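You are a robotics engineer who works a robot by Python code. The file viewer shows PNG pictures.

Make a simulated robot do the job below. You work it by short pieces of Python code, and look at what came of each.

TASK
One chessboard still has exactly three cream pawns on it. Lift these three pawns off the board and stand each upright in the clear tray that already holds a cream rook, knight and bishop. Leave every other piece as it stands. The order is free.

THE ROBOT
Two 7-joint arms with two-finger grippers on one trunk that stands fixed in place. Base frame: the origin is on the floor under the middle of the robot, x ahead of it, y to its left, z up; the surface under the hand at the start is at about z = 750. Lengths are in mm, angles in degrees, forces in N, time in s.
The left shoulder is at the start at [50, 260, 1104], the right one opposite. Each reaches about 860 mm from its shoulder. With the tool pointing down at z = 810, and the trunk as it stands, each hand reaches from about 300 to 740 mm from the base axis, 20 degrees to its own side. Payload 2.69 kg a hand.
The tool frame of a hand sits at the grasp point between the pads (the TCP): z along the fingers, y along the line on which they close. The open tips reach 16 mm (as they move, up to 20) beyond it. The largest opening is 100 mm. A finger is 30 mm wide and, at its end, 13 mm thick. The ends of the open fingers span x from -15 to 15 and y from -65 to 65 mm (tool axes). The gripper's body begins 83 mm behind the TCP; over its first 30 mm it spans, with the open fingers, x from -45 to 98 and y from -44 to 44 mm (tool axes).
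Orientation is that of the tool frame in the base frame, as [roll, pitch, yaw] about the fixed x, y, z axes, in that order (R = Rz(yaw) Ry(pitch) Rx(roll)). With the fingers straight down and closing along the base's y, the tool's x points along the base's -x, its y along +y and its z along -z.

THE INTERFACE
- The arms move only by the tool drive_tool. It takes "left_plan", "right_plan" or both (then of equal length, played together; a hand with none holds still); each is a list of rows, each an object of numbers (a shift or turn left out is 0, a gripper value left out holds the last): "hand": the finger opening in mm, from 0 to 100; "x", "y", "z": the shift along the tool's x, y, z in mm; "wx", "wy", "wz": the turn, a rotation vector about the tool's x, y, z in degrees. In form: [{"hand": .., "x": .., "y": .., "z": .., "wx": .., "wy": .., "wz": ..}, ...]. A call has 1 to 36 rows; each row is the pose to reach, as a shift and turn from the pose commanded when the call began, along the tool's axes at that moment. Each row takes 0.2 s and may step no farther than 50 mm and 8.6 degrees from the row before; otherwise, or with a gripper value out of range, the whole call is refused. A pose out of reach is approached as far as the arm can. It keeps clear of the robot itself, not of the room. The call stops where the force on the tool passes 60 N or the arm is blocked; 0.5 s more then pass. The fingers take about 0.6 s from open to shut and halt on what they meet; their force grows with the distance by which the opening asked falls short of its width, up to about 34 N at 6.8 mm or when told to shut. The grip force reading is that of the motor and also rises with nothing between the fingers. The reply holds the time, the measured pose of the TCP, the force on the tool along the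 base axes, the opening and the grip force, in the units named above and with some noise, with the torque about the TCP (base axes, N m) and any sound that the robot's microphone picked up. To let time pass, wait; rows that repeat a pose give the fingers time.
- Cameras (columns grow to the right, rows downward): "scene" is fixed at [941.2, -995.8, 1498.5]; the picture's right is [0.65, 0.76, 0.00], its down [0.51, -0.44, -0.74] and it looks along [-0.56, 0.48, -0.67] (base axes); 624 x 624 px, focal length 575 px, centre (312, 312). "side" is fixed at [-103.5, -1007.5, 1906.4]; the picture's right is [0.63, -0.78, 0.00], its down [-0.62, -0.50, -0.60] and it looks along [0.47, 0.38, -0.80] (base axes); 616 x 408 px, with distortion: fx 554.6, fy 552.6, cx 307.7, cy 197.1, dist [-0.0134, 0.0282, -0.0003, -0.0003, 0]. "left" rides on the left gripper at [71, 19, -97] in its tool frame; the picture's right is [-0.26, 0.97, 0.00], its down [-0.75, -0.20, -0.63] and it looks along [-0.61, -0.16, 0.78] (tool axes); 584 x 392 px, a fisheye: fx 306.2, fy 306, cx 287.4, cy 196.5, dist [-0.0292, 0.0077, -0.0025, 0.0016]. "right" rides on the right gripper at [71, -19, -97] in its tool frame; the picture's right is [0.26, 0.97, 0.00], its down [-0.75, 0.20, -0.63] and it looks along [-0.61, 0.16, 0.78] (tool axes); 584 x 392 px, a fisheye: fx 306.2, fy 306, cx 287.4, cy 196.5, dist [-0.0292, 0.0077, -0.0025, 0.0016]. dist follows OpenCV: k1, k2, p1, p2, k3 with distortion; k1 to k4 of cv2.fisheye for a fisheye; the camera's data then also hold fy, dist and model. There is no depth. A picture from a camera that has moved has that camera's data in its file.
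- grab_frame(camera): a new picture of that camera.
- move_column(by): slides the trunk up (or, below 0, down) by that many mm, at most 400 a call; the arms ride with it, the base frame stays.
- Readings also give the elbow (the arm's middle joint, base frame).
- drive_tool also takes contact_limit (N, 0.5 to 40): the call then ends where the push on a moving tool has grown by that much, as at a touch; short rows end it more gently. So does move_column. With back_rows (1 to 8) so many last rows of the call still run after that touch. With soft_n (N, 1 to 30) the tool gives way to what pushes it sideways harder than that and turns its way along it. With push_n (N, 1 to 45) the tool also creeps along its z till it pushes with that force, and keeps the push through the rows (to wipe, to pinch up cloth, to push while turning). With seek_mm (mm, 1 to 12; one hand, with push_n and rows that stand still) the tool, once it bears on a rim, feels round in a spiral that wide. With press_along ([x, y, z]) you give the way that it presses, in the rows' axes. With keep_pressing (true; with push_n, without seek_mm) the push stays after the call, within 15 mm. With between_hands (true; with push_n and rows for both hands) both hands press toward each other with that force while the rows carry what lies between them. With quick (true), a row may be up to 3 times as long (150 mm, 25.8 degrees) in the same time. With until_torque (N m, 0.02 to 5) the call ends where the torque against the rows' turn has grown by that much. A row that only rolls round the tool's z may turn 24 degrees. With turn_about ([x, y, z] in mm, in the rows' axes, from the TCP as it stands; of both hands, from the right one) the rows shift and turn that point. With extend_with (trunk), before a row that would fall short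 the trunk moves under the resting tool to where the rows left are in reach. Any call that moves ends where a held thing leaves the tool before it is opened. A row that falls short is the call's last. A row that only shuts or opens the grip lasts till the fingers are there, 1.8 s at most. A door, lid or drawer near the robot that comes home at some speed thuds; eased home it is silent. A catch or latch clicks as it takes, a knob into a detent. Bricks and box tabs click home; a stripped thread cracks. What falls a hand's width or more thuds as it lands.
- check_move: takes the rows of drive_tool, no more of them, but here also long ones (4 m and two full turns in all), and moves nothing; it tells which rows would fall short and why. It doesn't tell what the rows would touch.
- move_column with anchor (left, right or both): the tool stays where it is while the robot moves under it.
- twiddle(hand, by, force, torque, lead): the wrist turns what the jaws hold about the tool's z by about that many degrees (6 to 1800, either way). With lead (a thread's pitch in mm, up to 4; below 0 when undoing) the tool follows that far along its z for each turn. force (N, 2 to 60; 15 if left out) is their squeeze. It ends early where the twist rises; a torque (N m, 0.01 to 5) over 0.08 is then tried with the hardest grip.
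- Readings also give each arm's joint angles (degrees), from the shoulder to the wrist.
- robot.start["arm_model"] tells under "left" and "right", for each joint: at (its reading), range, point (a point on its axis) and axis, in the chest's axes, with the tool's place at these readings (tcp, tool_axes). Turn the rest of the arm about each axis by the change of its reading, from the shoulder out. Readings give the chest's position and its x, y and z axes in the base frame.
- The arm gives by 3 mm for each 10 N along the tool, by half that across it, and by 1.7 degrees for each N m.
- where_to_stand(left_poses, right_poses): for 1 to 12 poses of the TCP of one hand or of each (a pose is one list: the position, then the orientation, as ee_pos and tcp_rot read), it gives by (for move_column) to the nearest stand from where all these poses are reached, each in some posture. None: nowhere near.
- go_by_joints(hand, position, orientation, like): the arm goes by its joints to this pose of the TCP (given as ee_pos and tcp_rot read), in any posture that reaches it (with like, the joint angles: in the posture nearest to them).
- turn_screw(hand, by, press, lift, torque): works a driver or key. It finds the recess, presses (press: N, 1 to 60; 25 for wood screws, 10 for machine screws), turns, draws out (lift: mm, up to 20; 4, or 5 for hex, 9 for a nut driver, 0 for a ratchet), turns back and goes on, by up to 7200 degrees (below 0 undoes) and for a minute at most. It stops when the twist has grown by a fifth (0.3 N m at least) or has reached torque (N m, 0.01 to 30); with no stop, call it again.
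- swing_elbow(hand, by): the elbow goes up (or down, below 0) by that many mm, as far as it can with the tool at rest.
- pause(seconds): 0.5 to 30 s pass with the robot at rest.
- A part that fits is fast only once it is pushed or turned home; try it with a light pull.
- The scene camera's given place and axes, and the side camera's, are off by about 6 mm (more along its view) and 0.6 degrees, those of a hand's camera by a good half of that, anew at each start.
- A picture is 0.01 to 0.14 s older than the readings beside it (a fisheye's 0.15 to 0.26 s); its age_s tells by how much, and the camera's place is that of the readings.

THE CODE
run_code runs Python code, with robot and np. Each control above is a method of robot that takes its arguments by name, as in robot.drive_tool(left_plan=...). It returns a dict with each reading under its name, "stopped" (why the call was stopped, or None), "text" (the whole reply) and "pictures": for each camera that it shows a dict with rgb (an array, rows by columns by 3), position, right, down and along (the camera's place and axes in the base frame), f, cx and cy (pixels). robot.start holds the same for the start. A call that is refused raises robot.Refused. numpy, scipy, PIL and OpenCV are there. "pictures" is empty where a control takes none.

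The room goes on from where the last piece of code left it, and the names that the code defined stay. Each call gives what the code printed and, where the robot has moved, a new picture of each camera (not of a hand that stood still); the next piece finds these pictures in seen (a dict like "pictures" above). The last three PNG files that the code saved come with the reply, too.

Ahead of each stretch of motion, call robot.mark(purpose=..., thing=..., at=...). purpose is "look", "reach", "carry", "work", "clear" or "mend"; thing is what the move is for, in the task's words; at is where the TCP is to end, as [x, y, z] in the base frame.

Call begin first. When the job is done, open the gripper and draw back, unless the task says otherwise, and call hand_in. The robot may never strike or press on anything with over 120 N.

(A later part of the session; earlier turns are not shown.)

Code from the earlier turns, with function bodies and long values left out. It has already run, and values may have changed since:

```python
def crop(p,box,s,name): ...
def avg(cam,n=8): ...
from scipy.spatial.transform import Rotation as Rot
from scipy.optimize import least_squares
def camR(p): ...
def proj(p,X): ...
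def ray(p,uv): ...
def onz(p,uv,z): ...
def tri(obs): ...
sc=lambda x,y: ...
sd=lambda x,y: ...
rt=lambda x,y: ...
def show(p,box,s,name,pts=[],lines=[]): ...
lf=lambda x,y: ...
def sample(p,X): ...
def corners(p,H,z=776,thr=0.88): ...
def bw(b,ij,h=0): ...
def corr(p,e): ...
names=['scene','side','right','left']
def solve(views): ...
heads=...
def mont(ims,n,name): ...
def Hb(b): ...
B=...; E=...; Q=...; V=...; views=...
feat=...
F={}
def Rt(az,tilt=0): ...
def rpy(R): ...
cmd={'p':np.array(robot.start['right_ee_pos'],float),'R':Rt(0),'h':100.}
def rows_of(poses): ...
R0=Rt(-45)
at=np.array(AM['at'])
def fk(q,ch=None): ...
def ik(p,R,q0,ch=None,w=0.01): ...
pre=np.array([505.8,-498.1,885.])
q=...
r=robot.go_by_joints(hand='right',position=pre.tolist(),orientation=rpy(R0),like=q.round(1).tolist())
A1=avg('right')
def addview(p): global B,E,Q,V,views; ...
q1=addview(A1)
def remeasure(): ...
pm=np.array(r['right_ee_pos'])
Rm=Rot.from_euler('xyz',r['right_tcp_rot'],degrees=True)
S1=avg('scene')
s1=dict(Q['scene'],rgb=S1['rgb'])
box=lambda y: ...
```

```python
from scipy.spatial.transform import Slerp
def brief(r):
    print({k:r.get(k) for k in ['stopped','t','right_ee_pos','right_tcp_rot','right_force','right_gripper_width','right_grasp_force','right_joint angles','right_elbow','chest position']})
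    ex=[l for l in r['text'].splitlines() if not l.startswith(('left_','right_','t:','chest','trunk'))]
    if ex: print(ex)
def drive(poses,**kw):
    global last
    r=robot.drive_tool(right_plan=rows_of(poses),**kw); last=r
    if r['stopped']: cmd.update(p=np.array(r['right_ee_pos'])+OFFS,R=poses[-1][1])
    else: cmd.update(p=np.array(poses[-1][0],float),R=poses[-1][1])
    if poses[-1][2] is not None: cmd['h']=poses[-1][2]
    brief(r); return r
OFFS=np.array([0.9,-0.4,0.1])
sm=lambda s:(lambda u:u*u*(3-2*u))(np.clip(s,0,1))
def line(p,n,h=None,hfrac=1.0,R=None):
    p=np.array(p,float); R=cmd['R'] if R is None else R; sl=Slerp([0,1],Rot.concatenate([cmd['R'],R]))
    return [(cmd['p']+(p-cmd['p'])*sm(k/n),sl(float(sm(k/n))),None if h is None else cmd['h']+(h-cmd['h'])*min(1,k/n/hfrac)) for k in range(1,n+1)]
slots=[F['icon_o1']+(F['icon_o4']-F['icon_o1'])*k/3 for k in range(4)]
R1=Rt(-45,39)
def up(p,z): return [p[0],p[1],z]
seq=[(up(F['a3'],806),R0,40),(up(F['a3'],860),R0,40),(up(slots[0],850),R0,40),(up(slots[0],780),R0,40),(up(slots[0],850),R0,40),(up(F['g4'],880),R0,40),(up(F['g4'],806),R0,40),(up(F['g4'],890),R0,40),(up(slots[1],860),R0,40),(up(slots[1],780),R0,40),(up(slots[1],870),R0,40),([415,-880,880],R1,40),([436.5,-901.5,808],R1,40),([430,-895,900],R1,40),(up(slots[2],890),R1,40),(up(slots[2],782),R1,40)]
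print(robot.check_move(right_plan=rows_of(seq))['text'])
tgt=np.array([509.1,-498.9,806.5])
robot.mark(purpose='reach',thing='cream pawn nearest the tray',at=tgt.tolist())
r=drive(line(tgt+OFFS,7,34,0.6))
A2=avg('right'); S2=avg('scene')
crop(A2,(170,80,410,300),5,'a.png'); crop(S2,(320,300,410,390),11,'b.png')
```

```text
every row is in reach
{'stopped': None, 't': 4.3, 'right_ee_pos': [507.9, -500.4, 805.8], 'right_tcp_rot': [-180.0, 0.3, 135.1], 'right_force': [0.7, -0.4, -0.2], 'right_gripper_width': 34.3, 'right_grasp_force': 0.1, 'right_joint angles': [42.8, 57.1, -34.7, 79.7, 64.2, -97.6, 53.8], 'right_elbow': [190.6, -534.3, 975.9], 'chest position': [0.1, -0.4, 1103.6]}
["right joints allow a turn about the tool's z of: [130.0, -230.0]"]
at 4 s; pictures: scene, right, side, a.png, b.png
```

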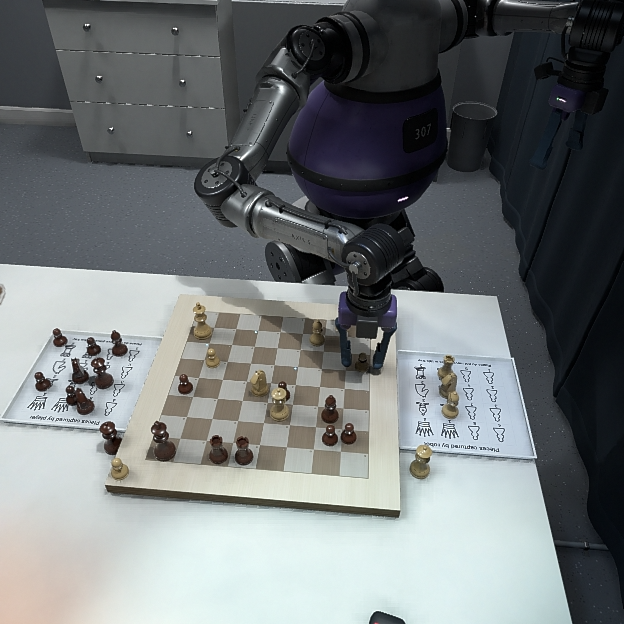

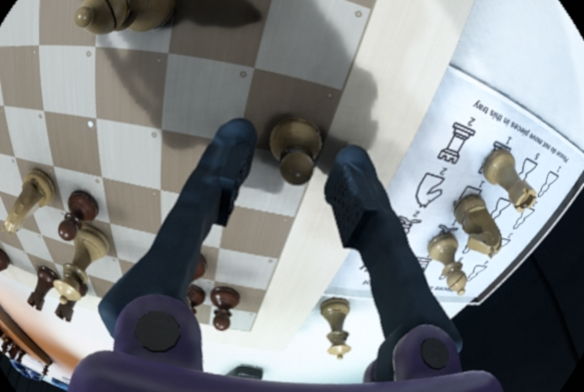

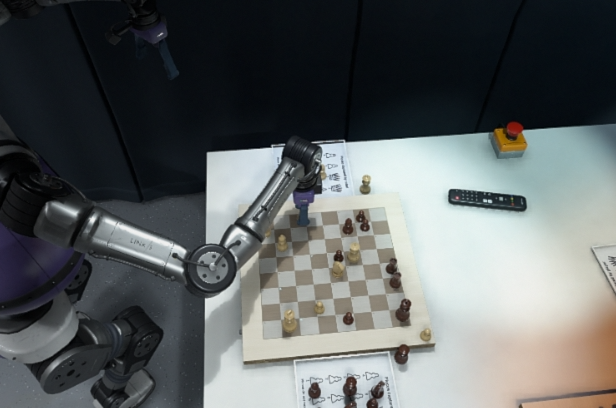

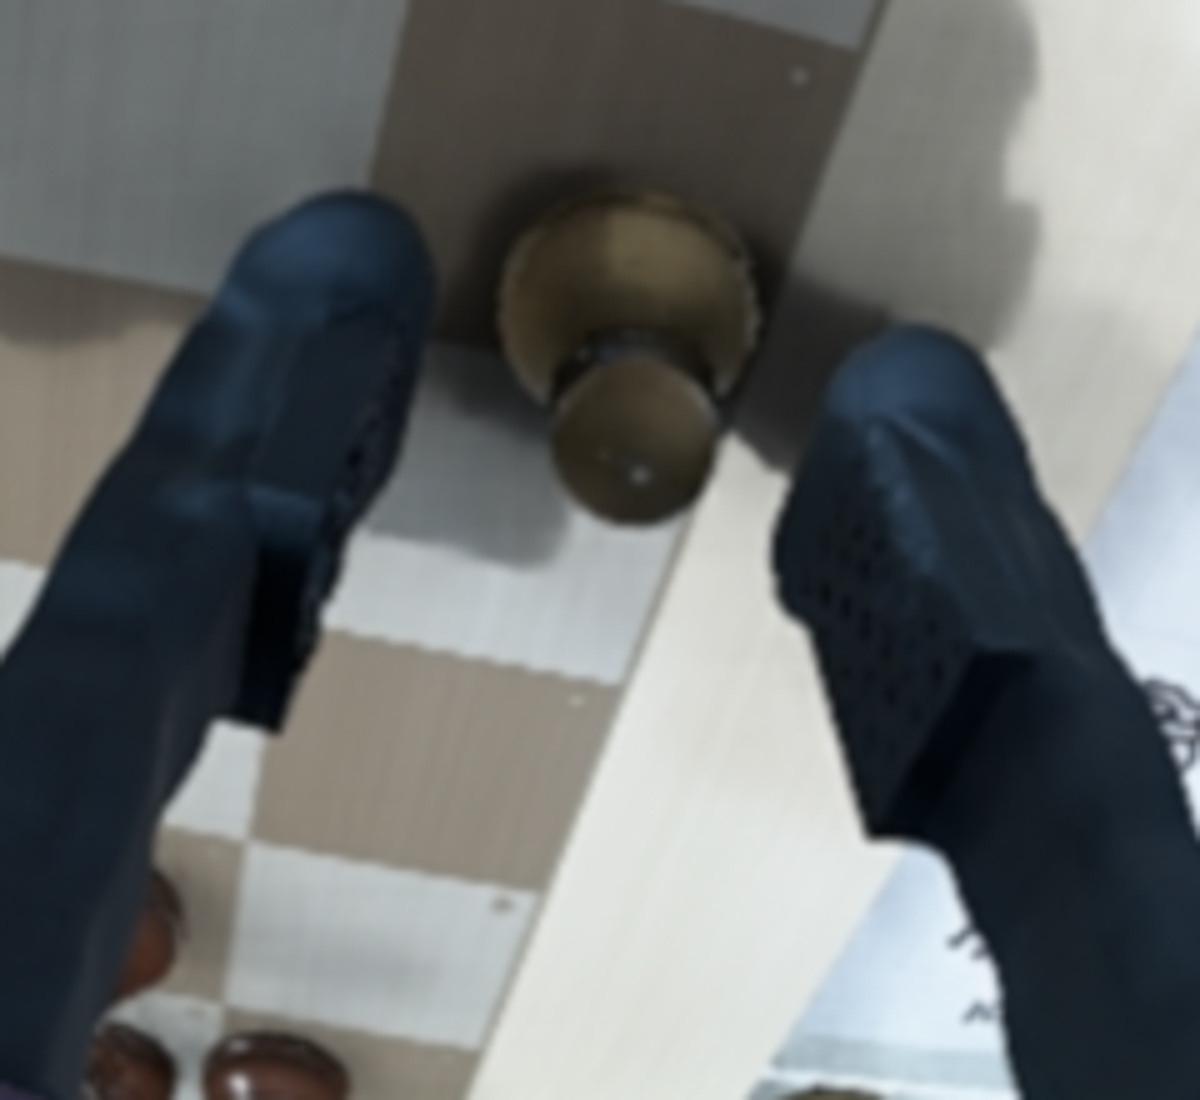

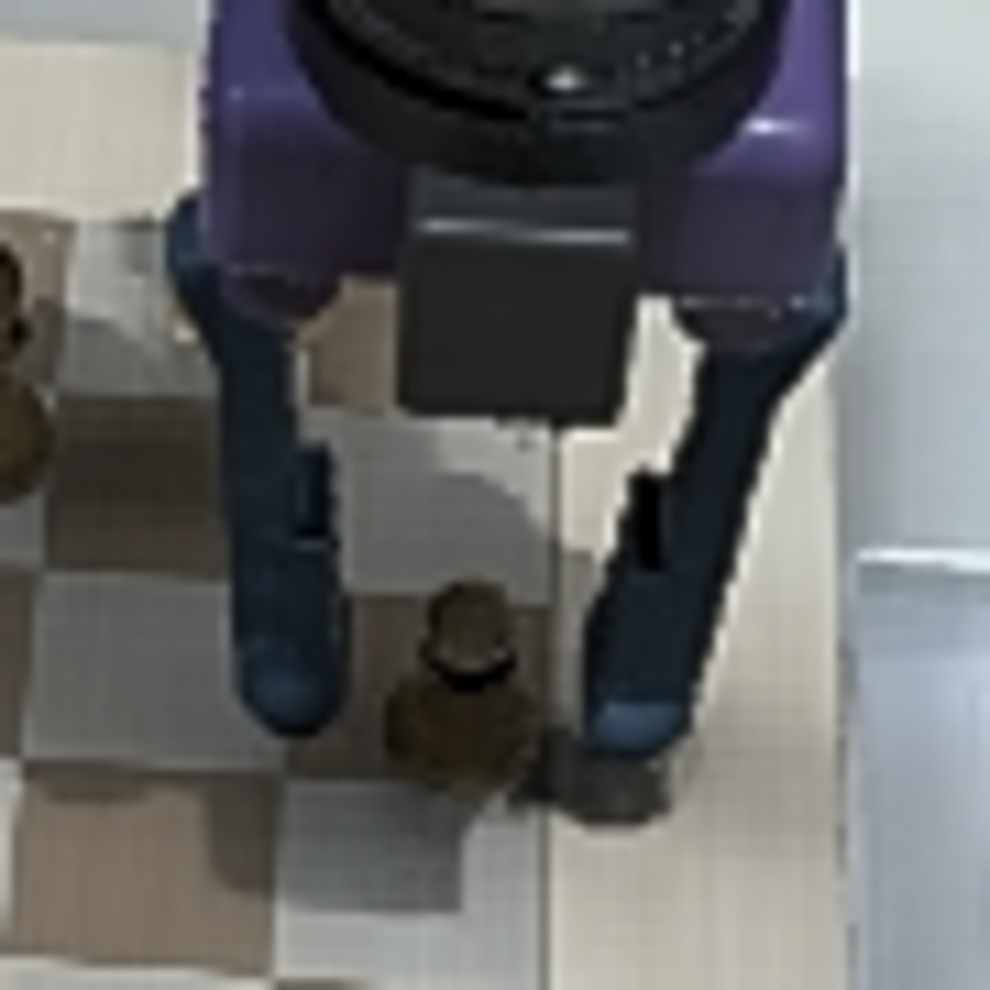

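```python
q2=addview(A2); heads['a3'][5]=np.array([170+635/5,80+440/5]); remeasure()
def tool(r): return np.array(r['right_ee_pos']),Rot.from_euler('xyz',r['right_tcp_rot'],degrees=True)
pm,Rm=tool(last); loc=Rm.inv().apply(F['a3']-pm); print(F['a3'],F['g4'],F['corner'],F['icon_o1'],F['icon_o4'],'head in tool',loc.round(1))
if abs(loc[1])<2.5 and 3<loc[2]<10:
    d=cmd['R'].apply([0,loc[1]*0.7,0])
    r=drive([(cmd['p']+d,R0,h) for h in (26,19,13,7,7)])
    A3=avg('right'); S3=avg('scene')
    crop(A3,(170,80,410,300),5,'a.png'); crop(S3,(320,300,410,390),11,'b.png')
```

```text
15 corners
board [ 441.2  -410.41  770.83  -45.14   40.22] [0.96 0.93 2.18 0.15 0.1 ] rms 0.95
scene [ 8.08  5.43 -2.56  0.04 -0.32  0.71]
side [ 2.23 -1.37  1.16 -0.22 -0.04  0.39]
right [-2.65  1.85  1.97 -0.08  0.2  -0.35]
left [ 0.39 -1.24 -4.5  -0.19  0.22 -0.23]
[ 509.4 -498.2  797.8] [ 342.4 -687.1  798.6] [ 438.3 -904.   799.6] [ 653.3 -329.2  749.2] [ 736.5 -413.8  747.9] head in tool [0.5 2.6 8. ]
at 4 s; pictures: none, as the robot has not moved
```

```python
def in_tool(X,qview,praw,r):
    c=camR(qview)@(np.array(X)-qview['position']); qe=corr(praw,E['right']); w=qe['position']+c@camR(qe)
    pm,Rm=tool(r); return Rm.inv().apply(w-pm)
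print(in_tool(F['a3'],q2,A2,last).round(1), Rm.inv().apply(A2['position']-pm).round(1))
r=drive([(cmd['p'],R0,h) for h in (26,19,13,7,7)])
A3=avg('right'); S3=avg('scene')
crop(A3,(170,80,410,300),5,'a.png'); crop(S3,(320,300,410,390),11,'b.png')
```

```text
[0.7 2.5 8.5] [ 70.8 -17.1 -97.5]
{'stopped': None, 't': 5.8, 'right_ee_pos': [507.3, -498.5, 806.4], 'right_tcp_rot': [-180.0, 0.3, 135.1], 'right_force': [-0.7, -0.4, 0.2], 'right_gripper_width': 12.9, 'right_grasp_force': 21.5, 'right_joint angles': [42.9, 57.2, -34.7, 79.8, 64.3, -97.7, 53.9], 'right_elbow': [189.4, -535.2, 975.4], 'chest position': [0.1, -0.4, 1103.6]}
["right joints allow a turn about the tool's z of: [130.0, -230.0]"]
at 6 s; pictures: scene, right, side, a.png, b.png
```

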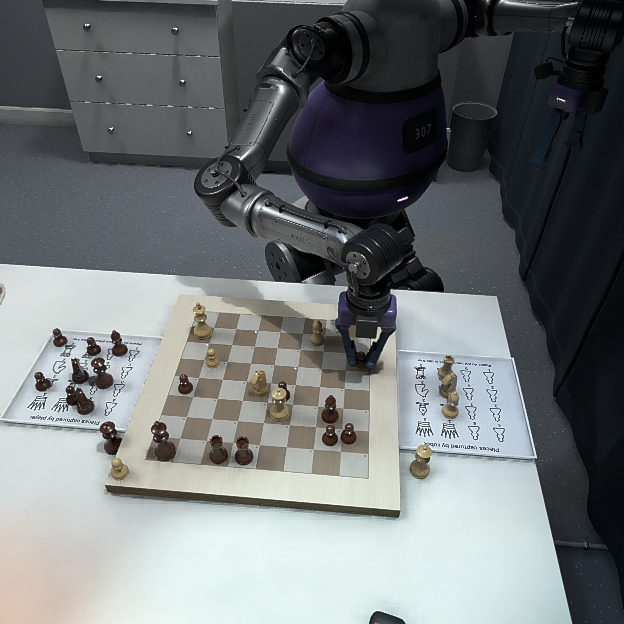

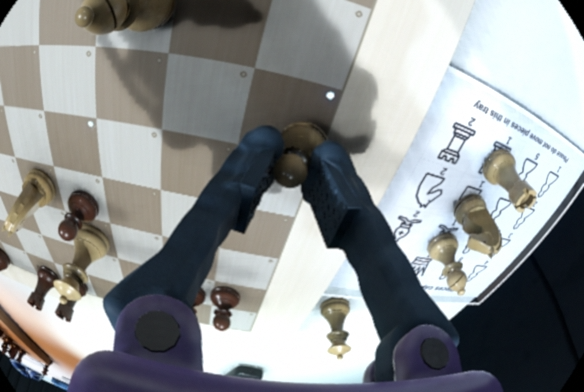

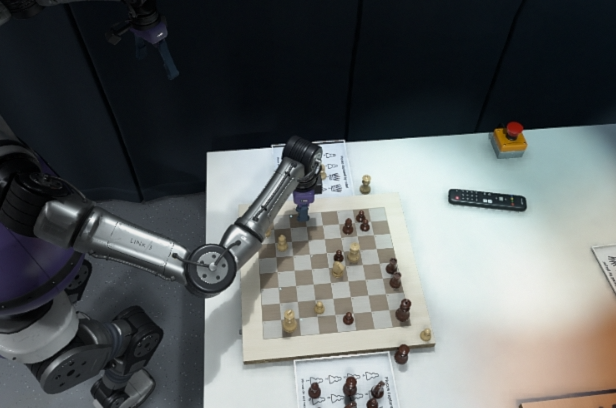

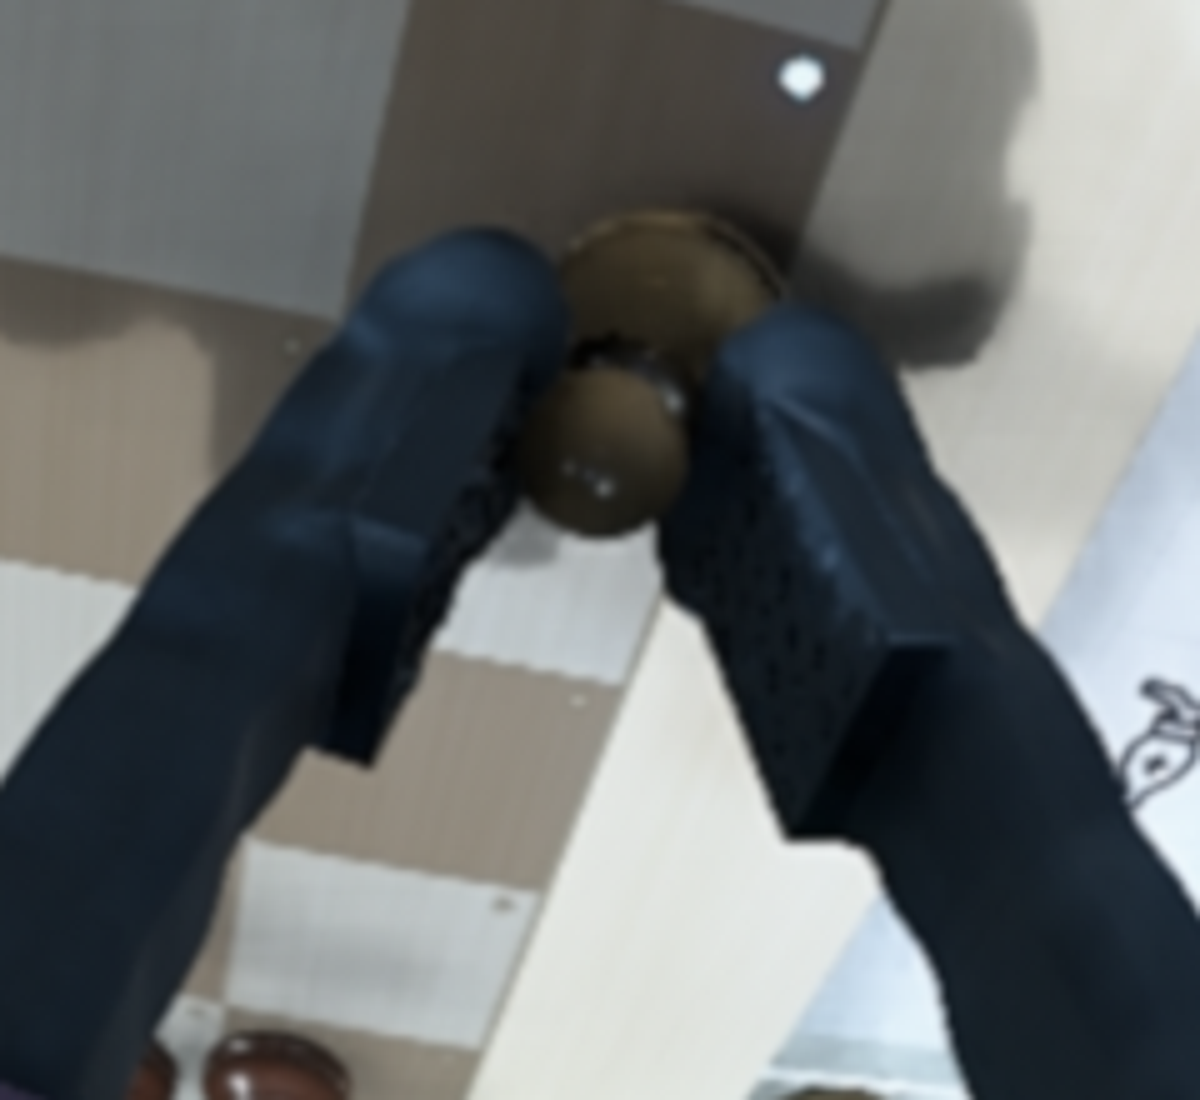

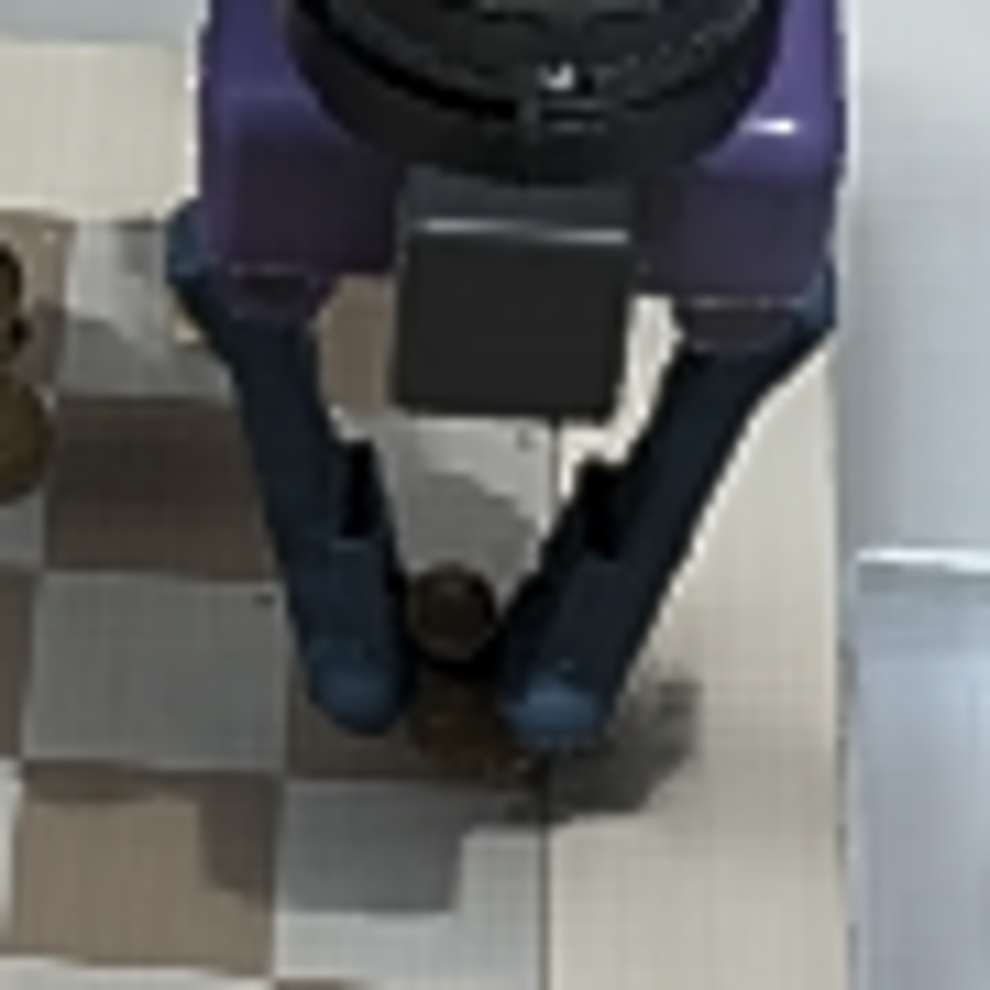

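```python
rc=lambda x,y:np.array([170+x/5,80+y/5]); sc2=lambda x,y:np.array([320+x/11,300+y/11])
h0=tri([(q2,rc(635,440)),(Q['scene'],sc2(470,622))]); h1=tri([(q2,rc(604,452)),(Q['scene'],sc2(453,608))]); print(h0,h1)
def circ(c,ax,r):
    ax=np.array(ax,float); ax/=np.linalg.norm(ax); a=np.cross(ax,[1,0.2,0]); a/=np.linalg.norm(a); b=np.cross(ax,a); t=np.linspace(0,2*np.pi,60)
    return c+r*(np.outer(np.cos(t),a)+np.outer(np.sin(t),b))
def pawn_lines(q,h,ax):
    return [proj(q,circ(h,h-q['position'],6.8)),proj(q,circ(h-ax*22.5,ax,12)),proj(q,circ(h-ax*28,ax,12)),proj(q,circ(h-ax*8,ax,7))]
def axis_from(q,h,uv,L=22.5):
    d=ray(q,uv); o=q['position']-h; b=o@d; t=-b+np.sqrt(b*b-(o@o-L*L)); return -(o+t*d)/L
a0=axis_from(q2,h0[0],rc(630,315)); a1=axis_from(q2,h1[0],rc(657,341)); print(a0.round(3),a1.round(3),R0.inv().apply(a1).round(3))
ims=[show(dict(q2,rgb=A2['rgb']*1.6),(250,100,350,200),7,None,[],pawn_lines(q2,h0[0],np.array([0,0,1.]))),show(dict(q2,rgb=A3['rgb']*1.6),(250,100,350,200),7,None,[],pawn_lines(q2,h1[0],a1)),
show(dict(q2,rgb=S2['rgb']*2),(345,343,380,378),20,None,[],pawn_lines(Q['scene'],h0[0],np.array([0,0,1.]))),show(dict(q2,rgb=S3['rgb']*2),(345,343,380,378),20,None,[],pawn_lines(Q['scene'],h1[0],a1))]
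mont(ims,2,'a.png')
```

```text
(array([ 509.5, -498. ,  797.1]), array([-0. , -0. ,  0.2, -0. ])) (array([ 507.6, -499.9,  799.9]), array([-0.1, -0. ,  0.2, -0. ]))
[-0.028  0.008  1.   ] [-0.2   -0.152  0.968] [ 0.034 -0.249 -0.968]
at 6 s; pictures: a.png
```

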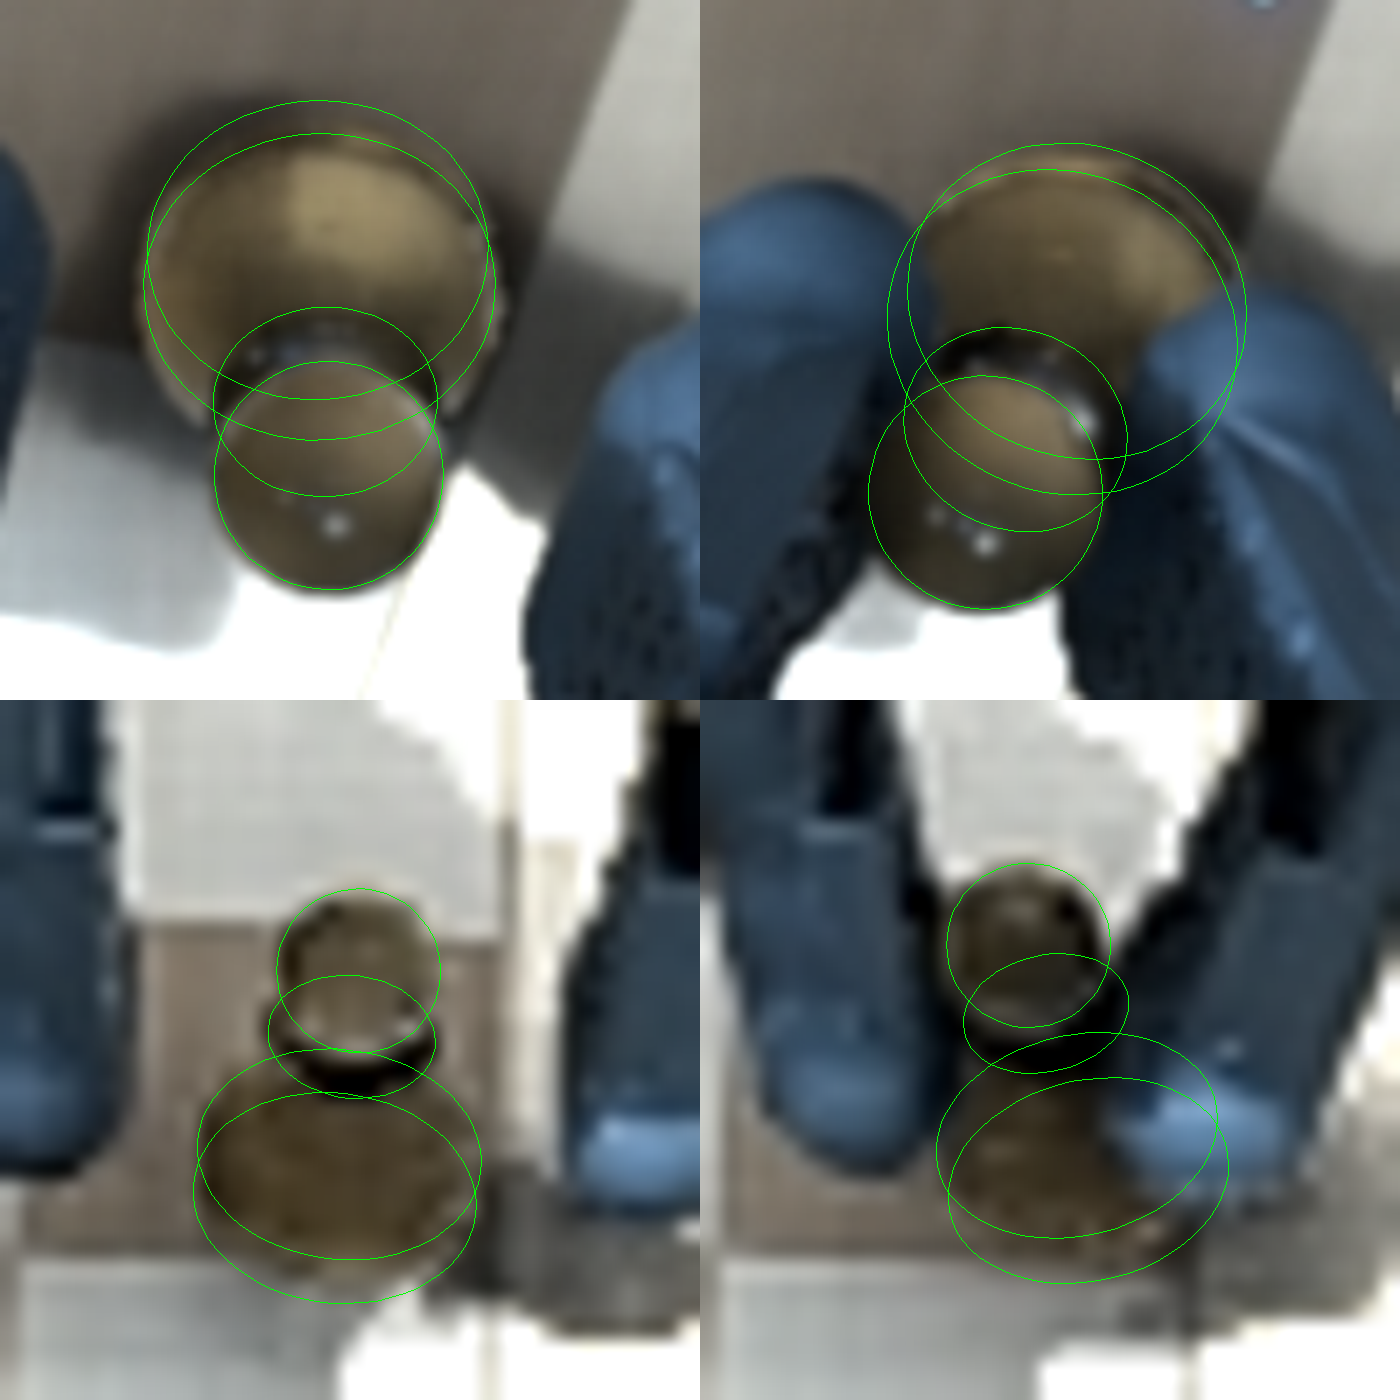

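```python
def path(wps,R,n,h=None,rad=45,rwin=(0.12,0.88),hwin=(0,1)):
    W=[cmd['p']]+[np.array(w,float) for w in wps]; pts=[W[0]]
    for k in range(1,len(W)-1):
        a,b,c=W[k-1:k+2]; la,lc=np.linalg.norm(a-b),np.linalg.norm(c-b)
        p0=b+(a-b)/la*min(rad,la*(0.7 if k==1 else .5)); p2=b+(c-b)/lc*min(rad,lc*(0.9 if k==len(W)-2 else .5))
        pts+=[(1-t)**2*p0+2*t*(1-t)*b+t*t*p2 for t in np.linspace(0,1,20)]
    pts=np.array(pts+[W[-1]]); s=np.r_[0,np.cumsum(np.linalg.norm(np.diff(pts,axis=0),axis=1))]; s/=s[-1]
    v=np.minimum(1,np.minimum(np.arange(n)+.7,n-np.arange(n)-.3)/3.7); u=np.cumsum(v)/v.sum()
    sl=Slerp([0,1],Rot.concatenate([cmd['R'],R])); out=[]
    for x in u:
        w=float(np.clip((x-rwin[0])/(rwin[1]-rwin[0]),0,1)); w=float(np.clip(.5*w+.5*sm(w),0,1))
        out.append((np.array([np.interp(x,s,pts[:,k]) for k in range(3)]),sl(w),None if h is None else cmd['h']+(h-cmd['h'])*float(np.clip((x-hwin[0])/(hwin[1]-hwin[0]),0,1))))
    P_=[cmd['p']]+[o[0] for o in out]; R_=[cmd['R']]+[o[1] for o in out]
    print('max step',max(np.linalg.norm(np.diff(P_,axis=0),axis=1)).round(1),round(max(np.degrees((a.inv()*b).magnitude()) for a,b in zip(R_,R_[1:])),1))
    return out
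def level(Rbase,ax_tool):
    a=Rbase.apply(ax_tool); a/=np.linalg.norm(a); c=np.cross(a,[0,0,1]); return Rot.from_rotvec(c/np.linalg.norm(c)*np.arccos(a[2]))*Rbase
tcp_now=A3['position']-tool(last)[1].apply([71,-19,-97]); print(tcp_now,cmd['p'])
OFFS=np.array([1.3,-0.4,0.3])
slots=[F['icon_o1']+(F['icon_o4']-F['icon_o1'])*k/3 for k in range(4)]
axt=np.array([0.01,-0.235,-0.972]); base_t=R0.inv().apply(h1[0]-(cmd['p']-OFFS))-26.5*axt
Rp=level(Rt(-18),axt); zf=748.0
place=np.array(up(slots[0],zf))-Rp.apply(base_t)+OFFS; print(base_t,place)
pl=path([up(cmd['p'],862),up(place,858),place+[0,0,12]],Rp,14,rwin=(0.18,0.85))
ck=robot.check_move(right_plan=rows_of(pl+[(place-[0,0,5],Rp,None)]))['text']; print(ck)
if 'every row' in ck:
    robot.mark(purpose='carry',thing='first cream pawn',at=place.round(1).tolist())
    r=drive(pl)
    A4=avg('right'); S4=avg('scene')
    crop(A4,(170,80,410,300),5,'a.png'); crop(S4,(440,310,540,410),10,'b.png')
```

```text
[ 507.46275658 -500.11624166  807.97308308] [ 510.  -499.3  806.6]
[-0.19428932  4.74257576 32.158     ] [ 655.63715564 -326.83814724  780.67225996]
max step 29.2 5.2
every row is in reach
{'stopped': None, 't': 9.1, 'right_ee_pos': [654.0, -327.1, 794.0], 'right_tcp_rot': [-166.6, -0.4, 161.8], 'right_force': [0.5, 0.6, 0.1], 'right_gripper_width': 12.9, 'right_grasp_force': 21.4, 'right_joint angles': [69.9, 16.5, -55.1, 35.4, 44.4, -97.1, 30.4], 'right_elbow': [355.0, -339.5, 1001.8], 'chest position': [0.1, -0.4, 1103.6]}
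["right joints allow a turn about the tool's z of: [150.0, -200.0]"]
at 9 s; pictures: scene, right, side, a.png, b.png
```

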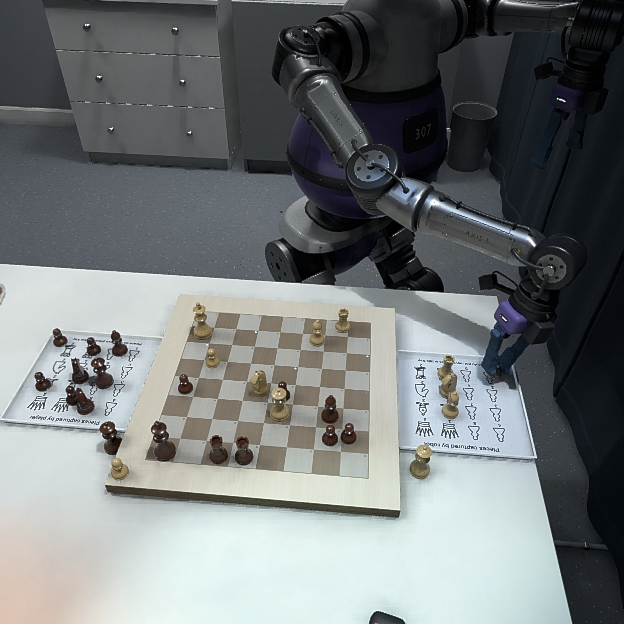

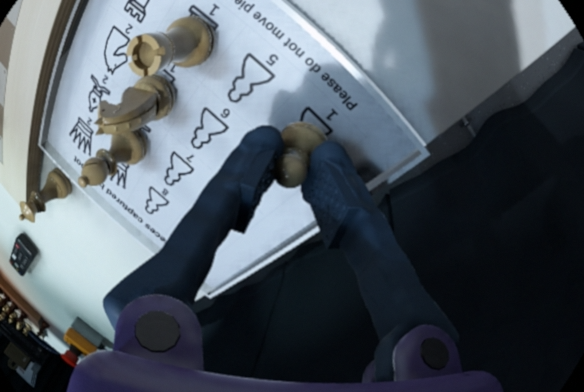

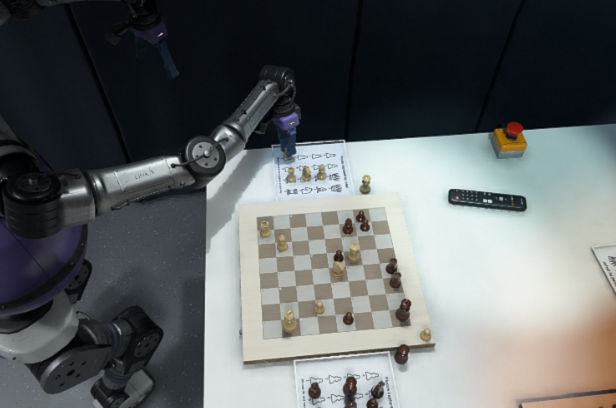

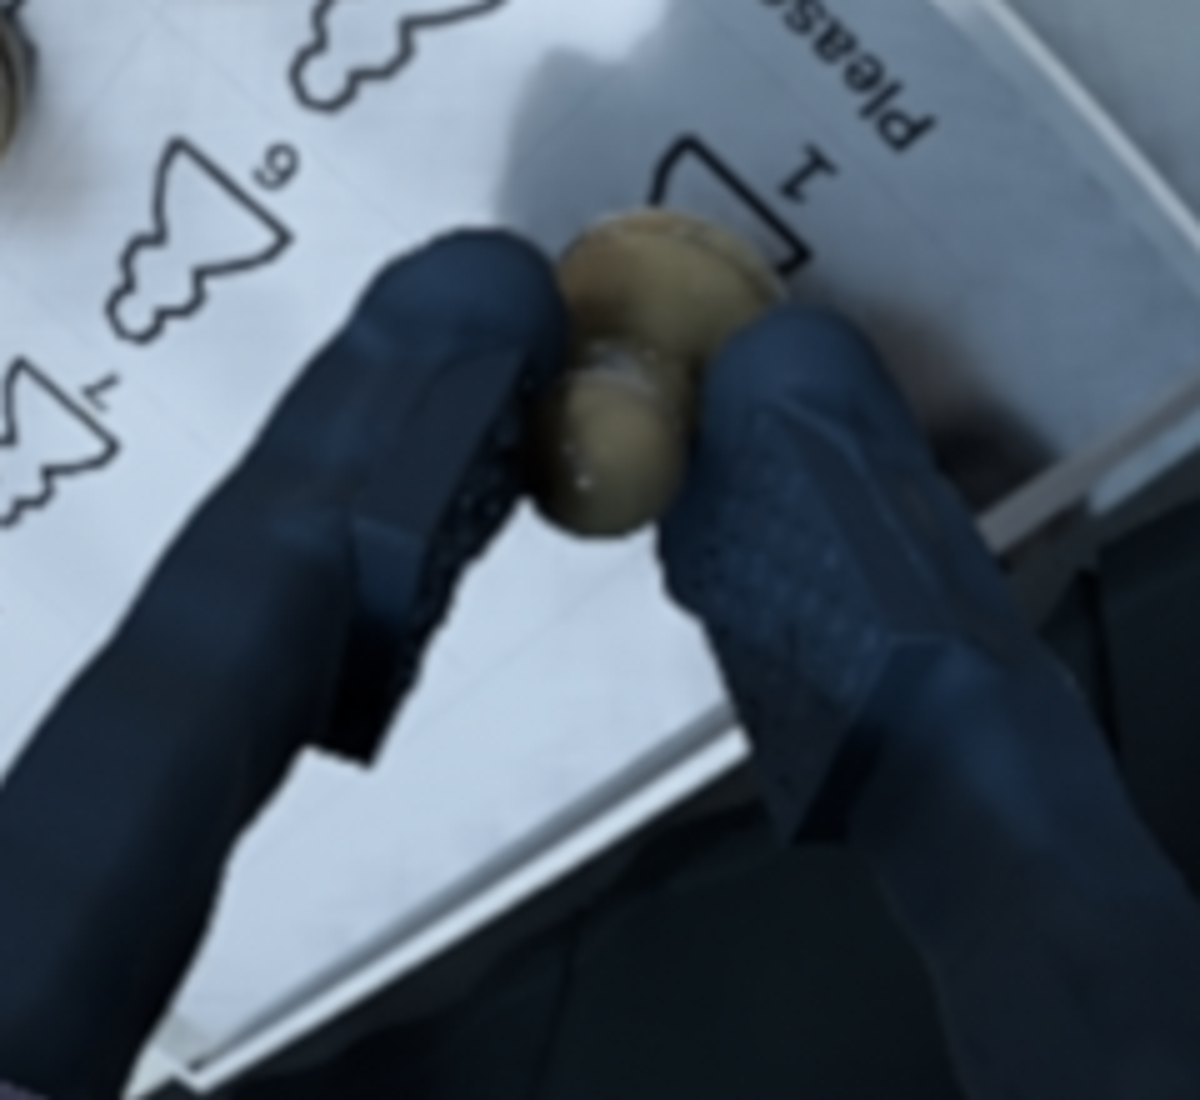

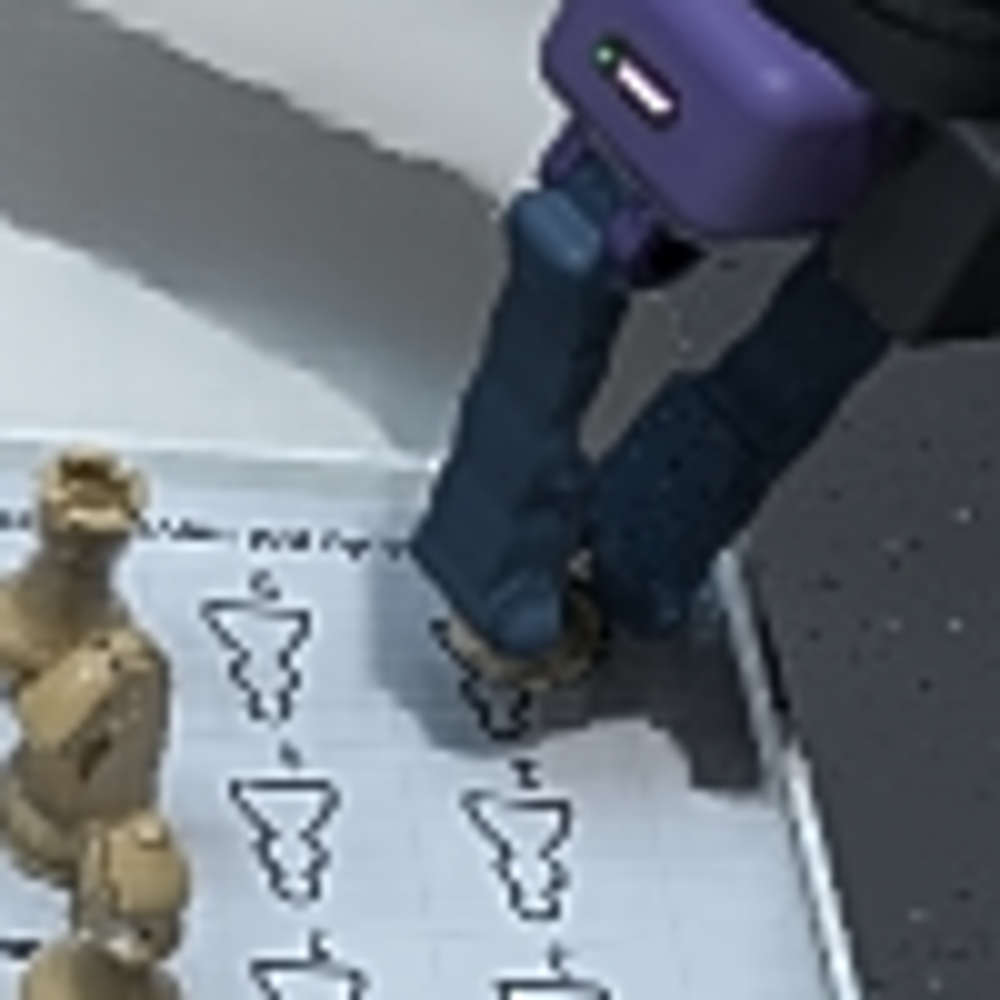

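```python
p0=cmd['p'].copy()
r=drive([(p0-[0,0,d],Rp,None) for d in (4,7,9,10.5,12,13.5,15,16.5,18)],contact_limit=2.5)
A5=avg('right'); S5=avg('scene')
crop(A5,(170,80,410,300),5,'a.png'); crop(S5,(440,310,540,410),10,'b.png')
```

```text
{'stopped': "stopped in row 5 (right hand): the force on the tool changed by as much as was asked; the commanded pose now lies on the row's line, as far along as the tool got", 't': 10.6, 'right_ee_pos': [654.5, -326.6, 784.8], 'right_tcp_rot': [-166.6, -0.4, 161.8], 'right_force': [-0.4, 0.9, 0.1], 'right_gripper_width': 12.9, 'right_grasp_force': 21.9, 'right_joint angles': [69.6, 15.8, -55.1, 33.8, 44.1, -95.9, 30.0], 'right_elbow': [352.9, -334.9, 1003.6], 'chest position': [0.0, -0.4, 1103.6]}
["right joints allow a turn about the tool's z of: [150.0, -200.0]", "stopped in row 5 (right hand): the force on the tool changed by as much as was asked; the commanded pose now lies on the row's line, as far along as the tool got"]
at 11 s; pictures: scene, right, side, a.png, b.png
```

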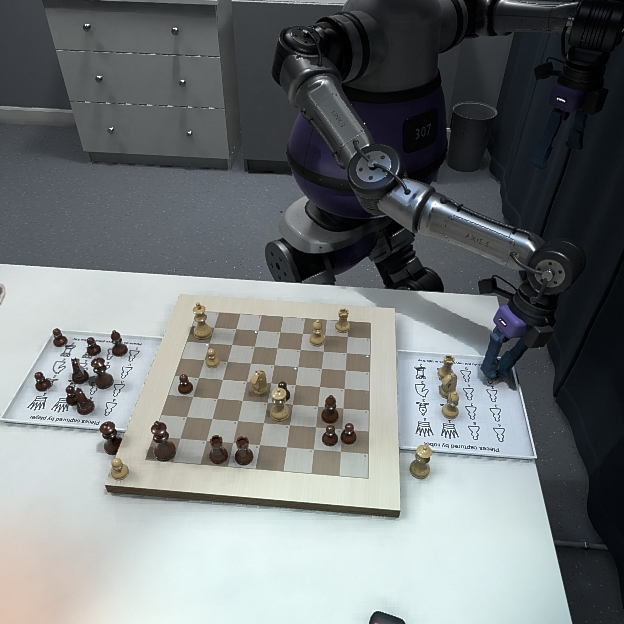

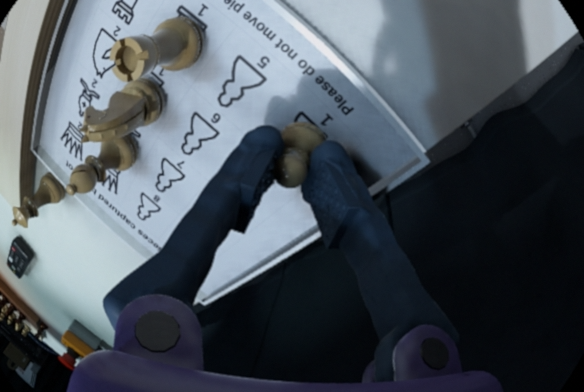

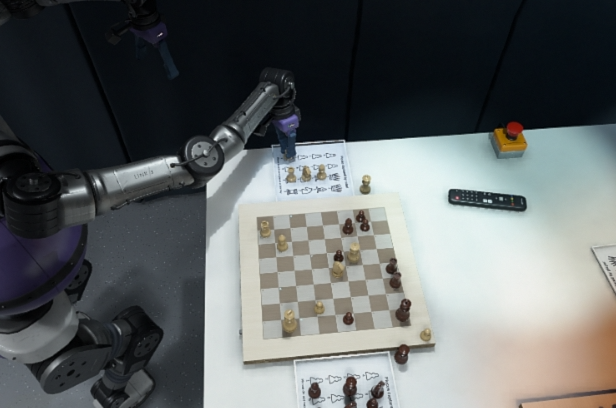

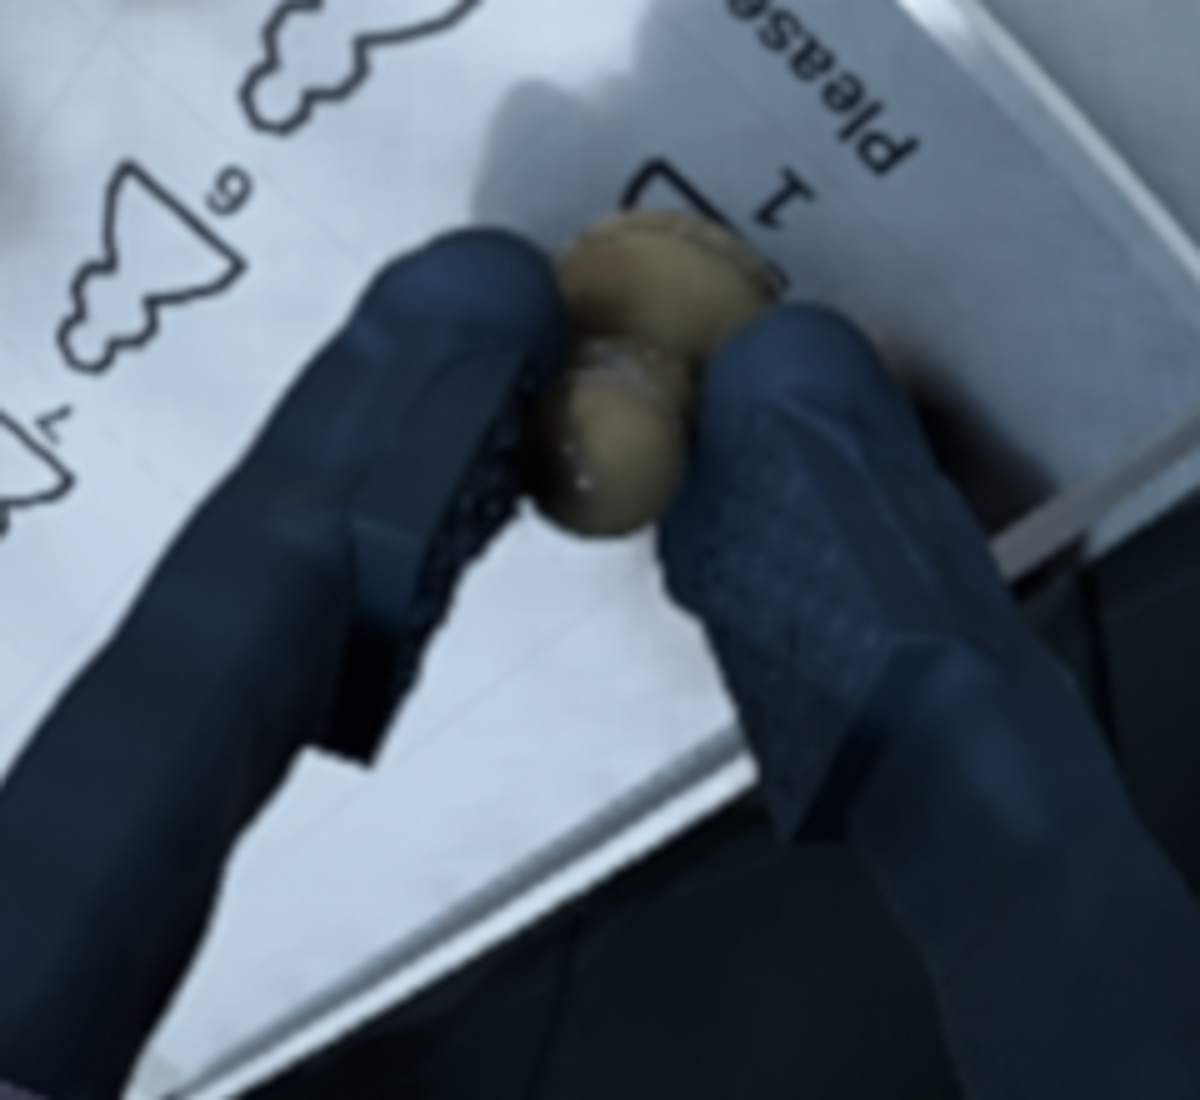

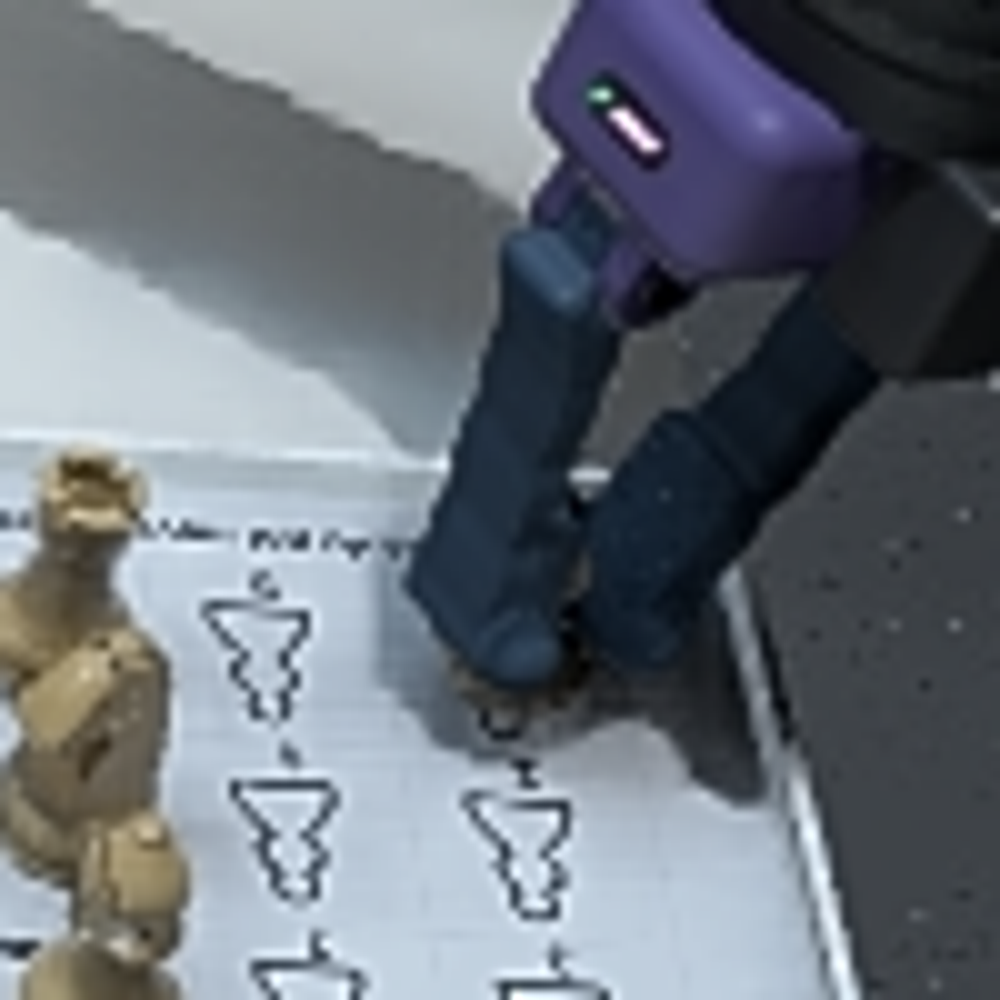

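```python
cmd['p']=np.array([p0[0],p0[1],784.3]); cmd['h']=13
robot.mark(purpose='clear',thing='first cream pawn',at=up(cmd['p'].round(1).tolist(),840))
r=drive([(cmd['p'],Rp,h) for h in (17,26,34)])
A6=avg('right'); crop(A6,(170,80,410,300),4,'c.png')
g=F['g4'].copy(); pre=np.array(up(g,842))+OFFS
pl=path([cmd['p']+[2,8,90],up(pre,890),pre],R0,18,rad=50,rwin=(0.1,0.8))
ck=robot.check_move(right_plan=rows_of(pl))['text']; print(ck)
if 'every row' in ck and r['right_gripper_width']>30:
    robot.mark(purpose='reach',thing='second cream pawn',at=up(g.tolist(),809))
    r=drive(pl)
    A7=avg('right'); S7=avg('scene')
    crop(A7,(170,60,410,280),5,'a.png'); crop(S7,(420,330,540,450),8,'b.png')
```

```text
{'stopped': None, 't': 11.9, 'right_ee_pos': [655.8, -326.6, 783.8], 'right_tcp_rot': [-166.5, -0.5, 161.8], 'right_force': [0.6, -0.9, -0.6], 'right_gripper_width': 33.5, 'right_grasp_force': 0.0, 'right_joint angles': [69.8, 15.4, -55.2, 33.1, 44.0, -95.7, 29.8], 'right_elbow': [355.6, -332.4, 1003.3], 'chest position': [0.1, -0.4, 1103.6]}
["right joints allow a turn about the tool's z of: [150.0, -200.0]"]
max step 39.6 3.6
every row is in reach
{'stopped': None, 't': 16.0, 'right_ee_pos': [345.4, -688.2, 842.4], 'right_tcp_rot': [179.8, -0.4, 135.2], 'right_force': [-0.2, -0.6, -0.6], 'right_gripper_width': 33.5, 'right_grasp_force': 0.0, 'right_joint angles': [37.2, 95.6, -52.7, 80.0, 97.4, -75.9, 29.9], 'right_elbow': [46.6, -589.1, 1123.3], 'chest position': [0.1, -0.4, 1103.7]}
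["right joints allow a turn about the tool's z of: [140.0, -200.0]"]
at 16 s; pictures: scene, right, side, c.png, a.png, b.png
```

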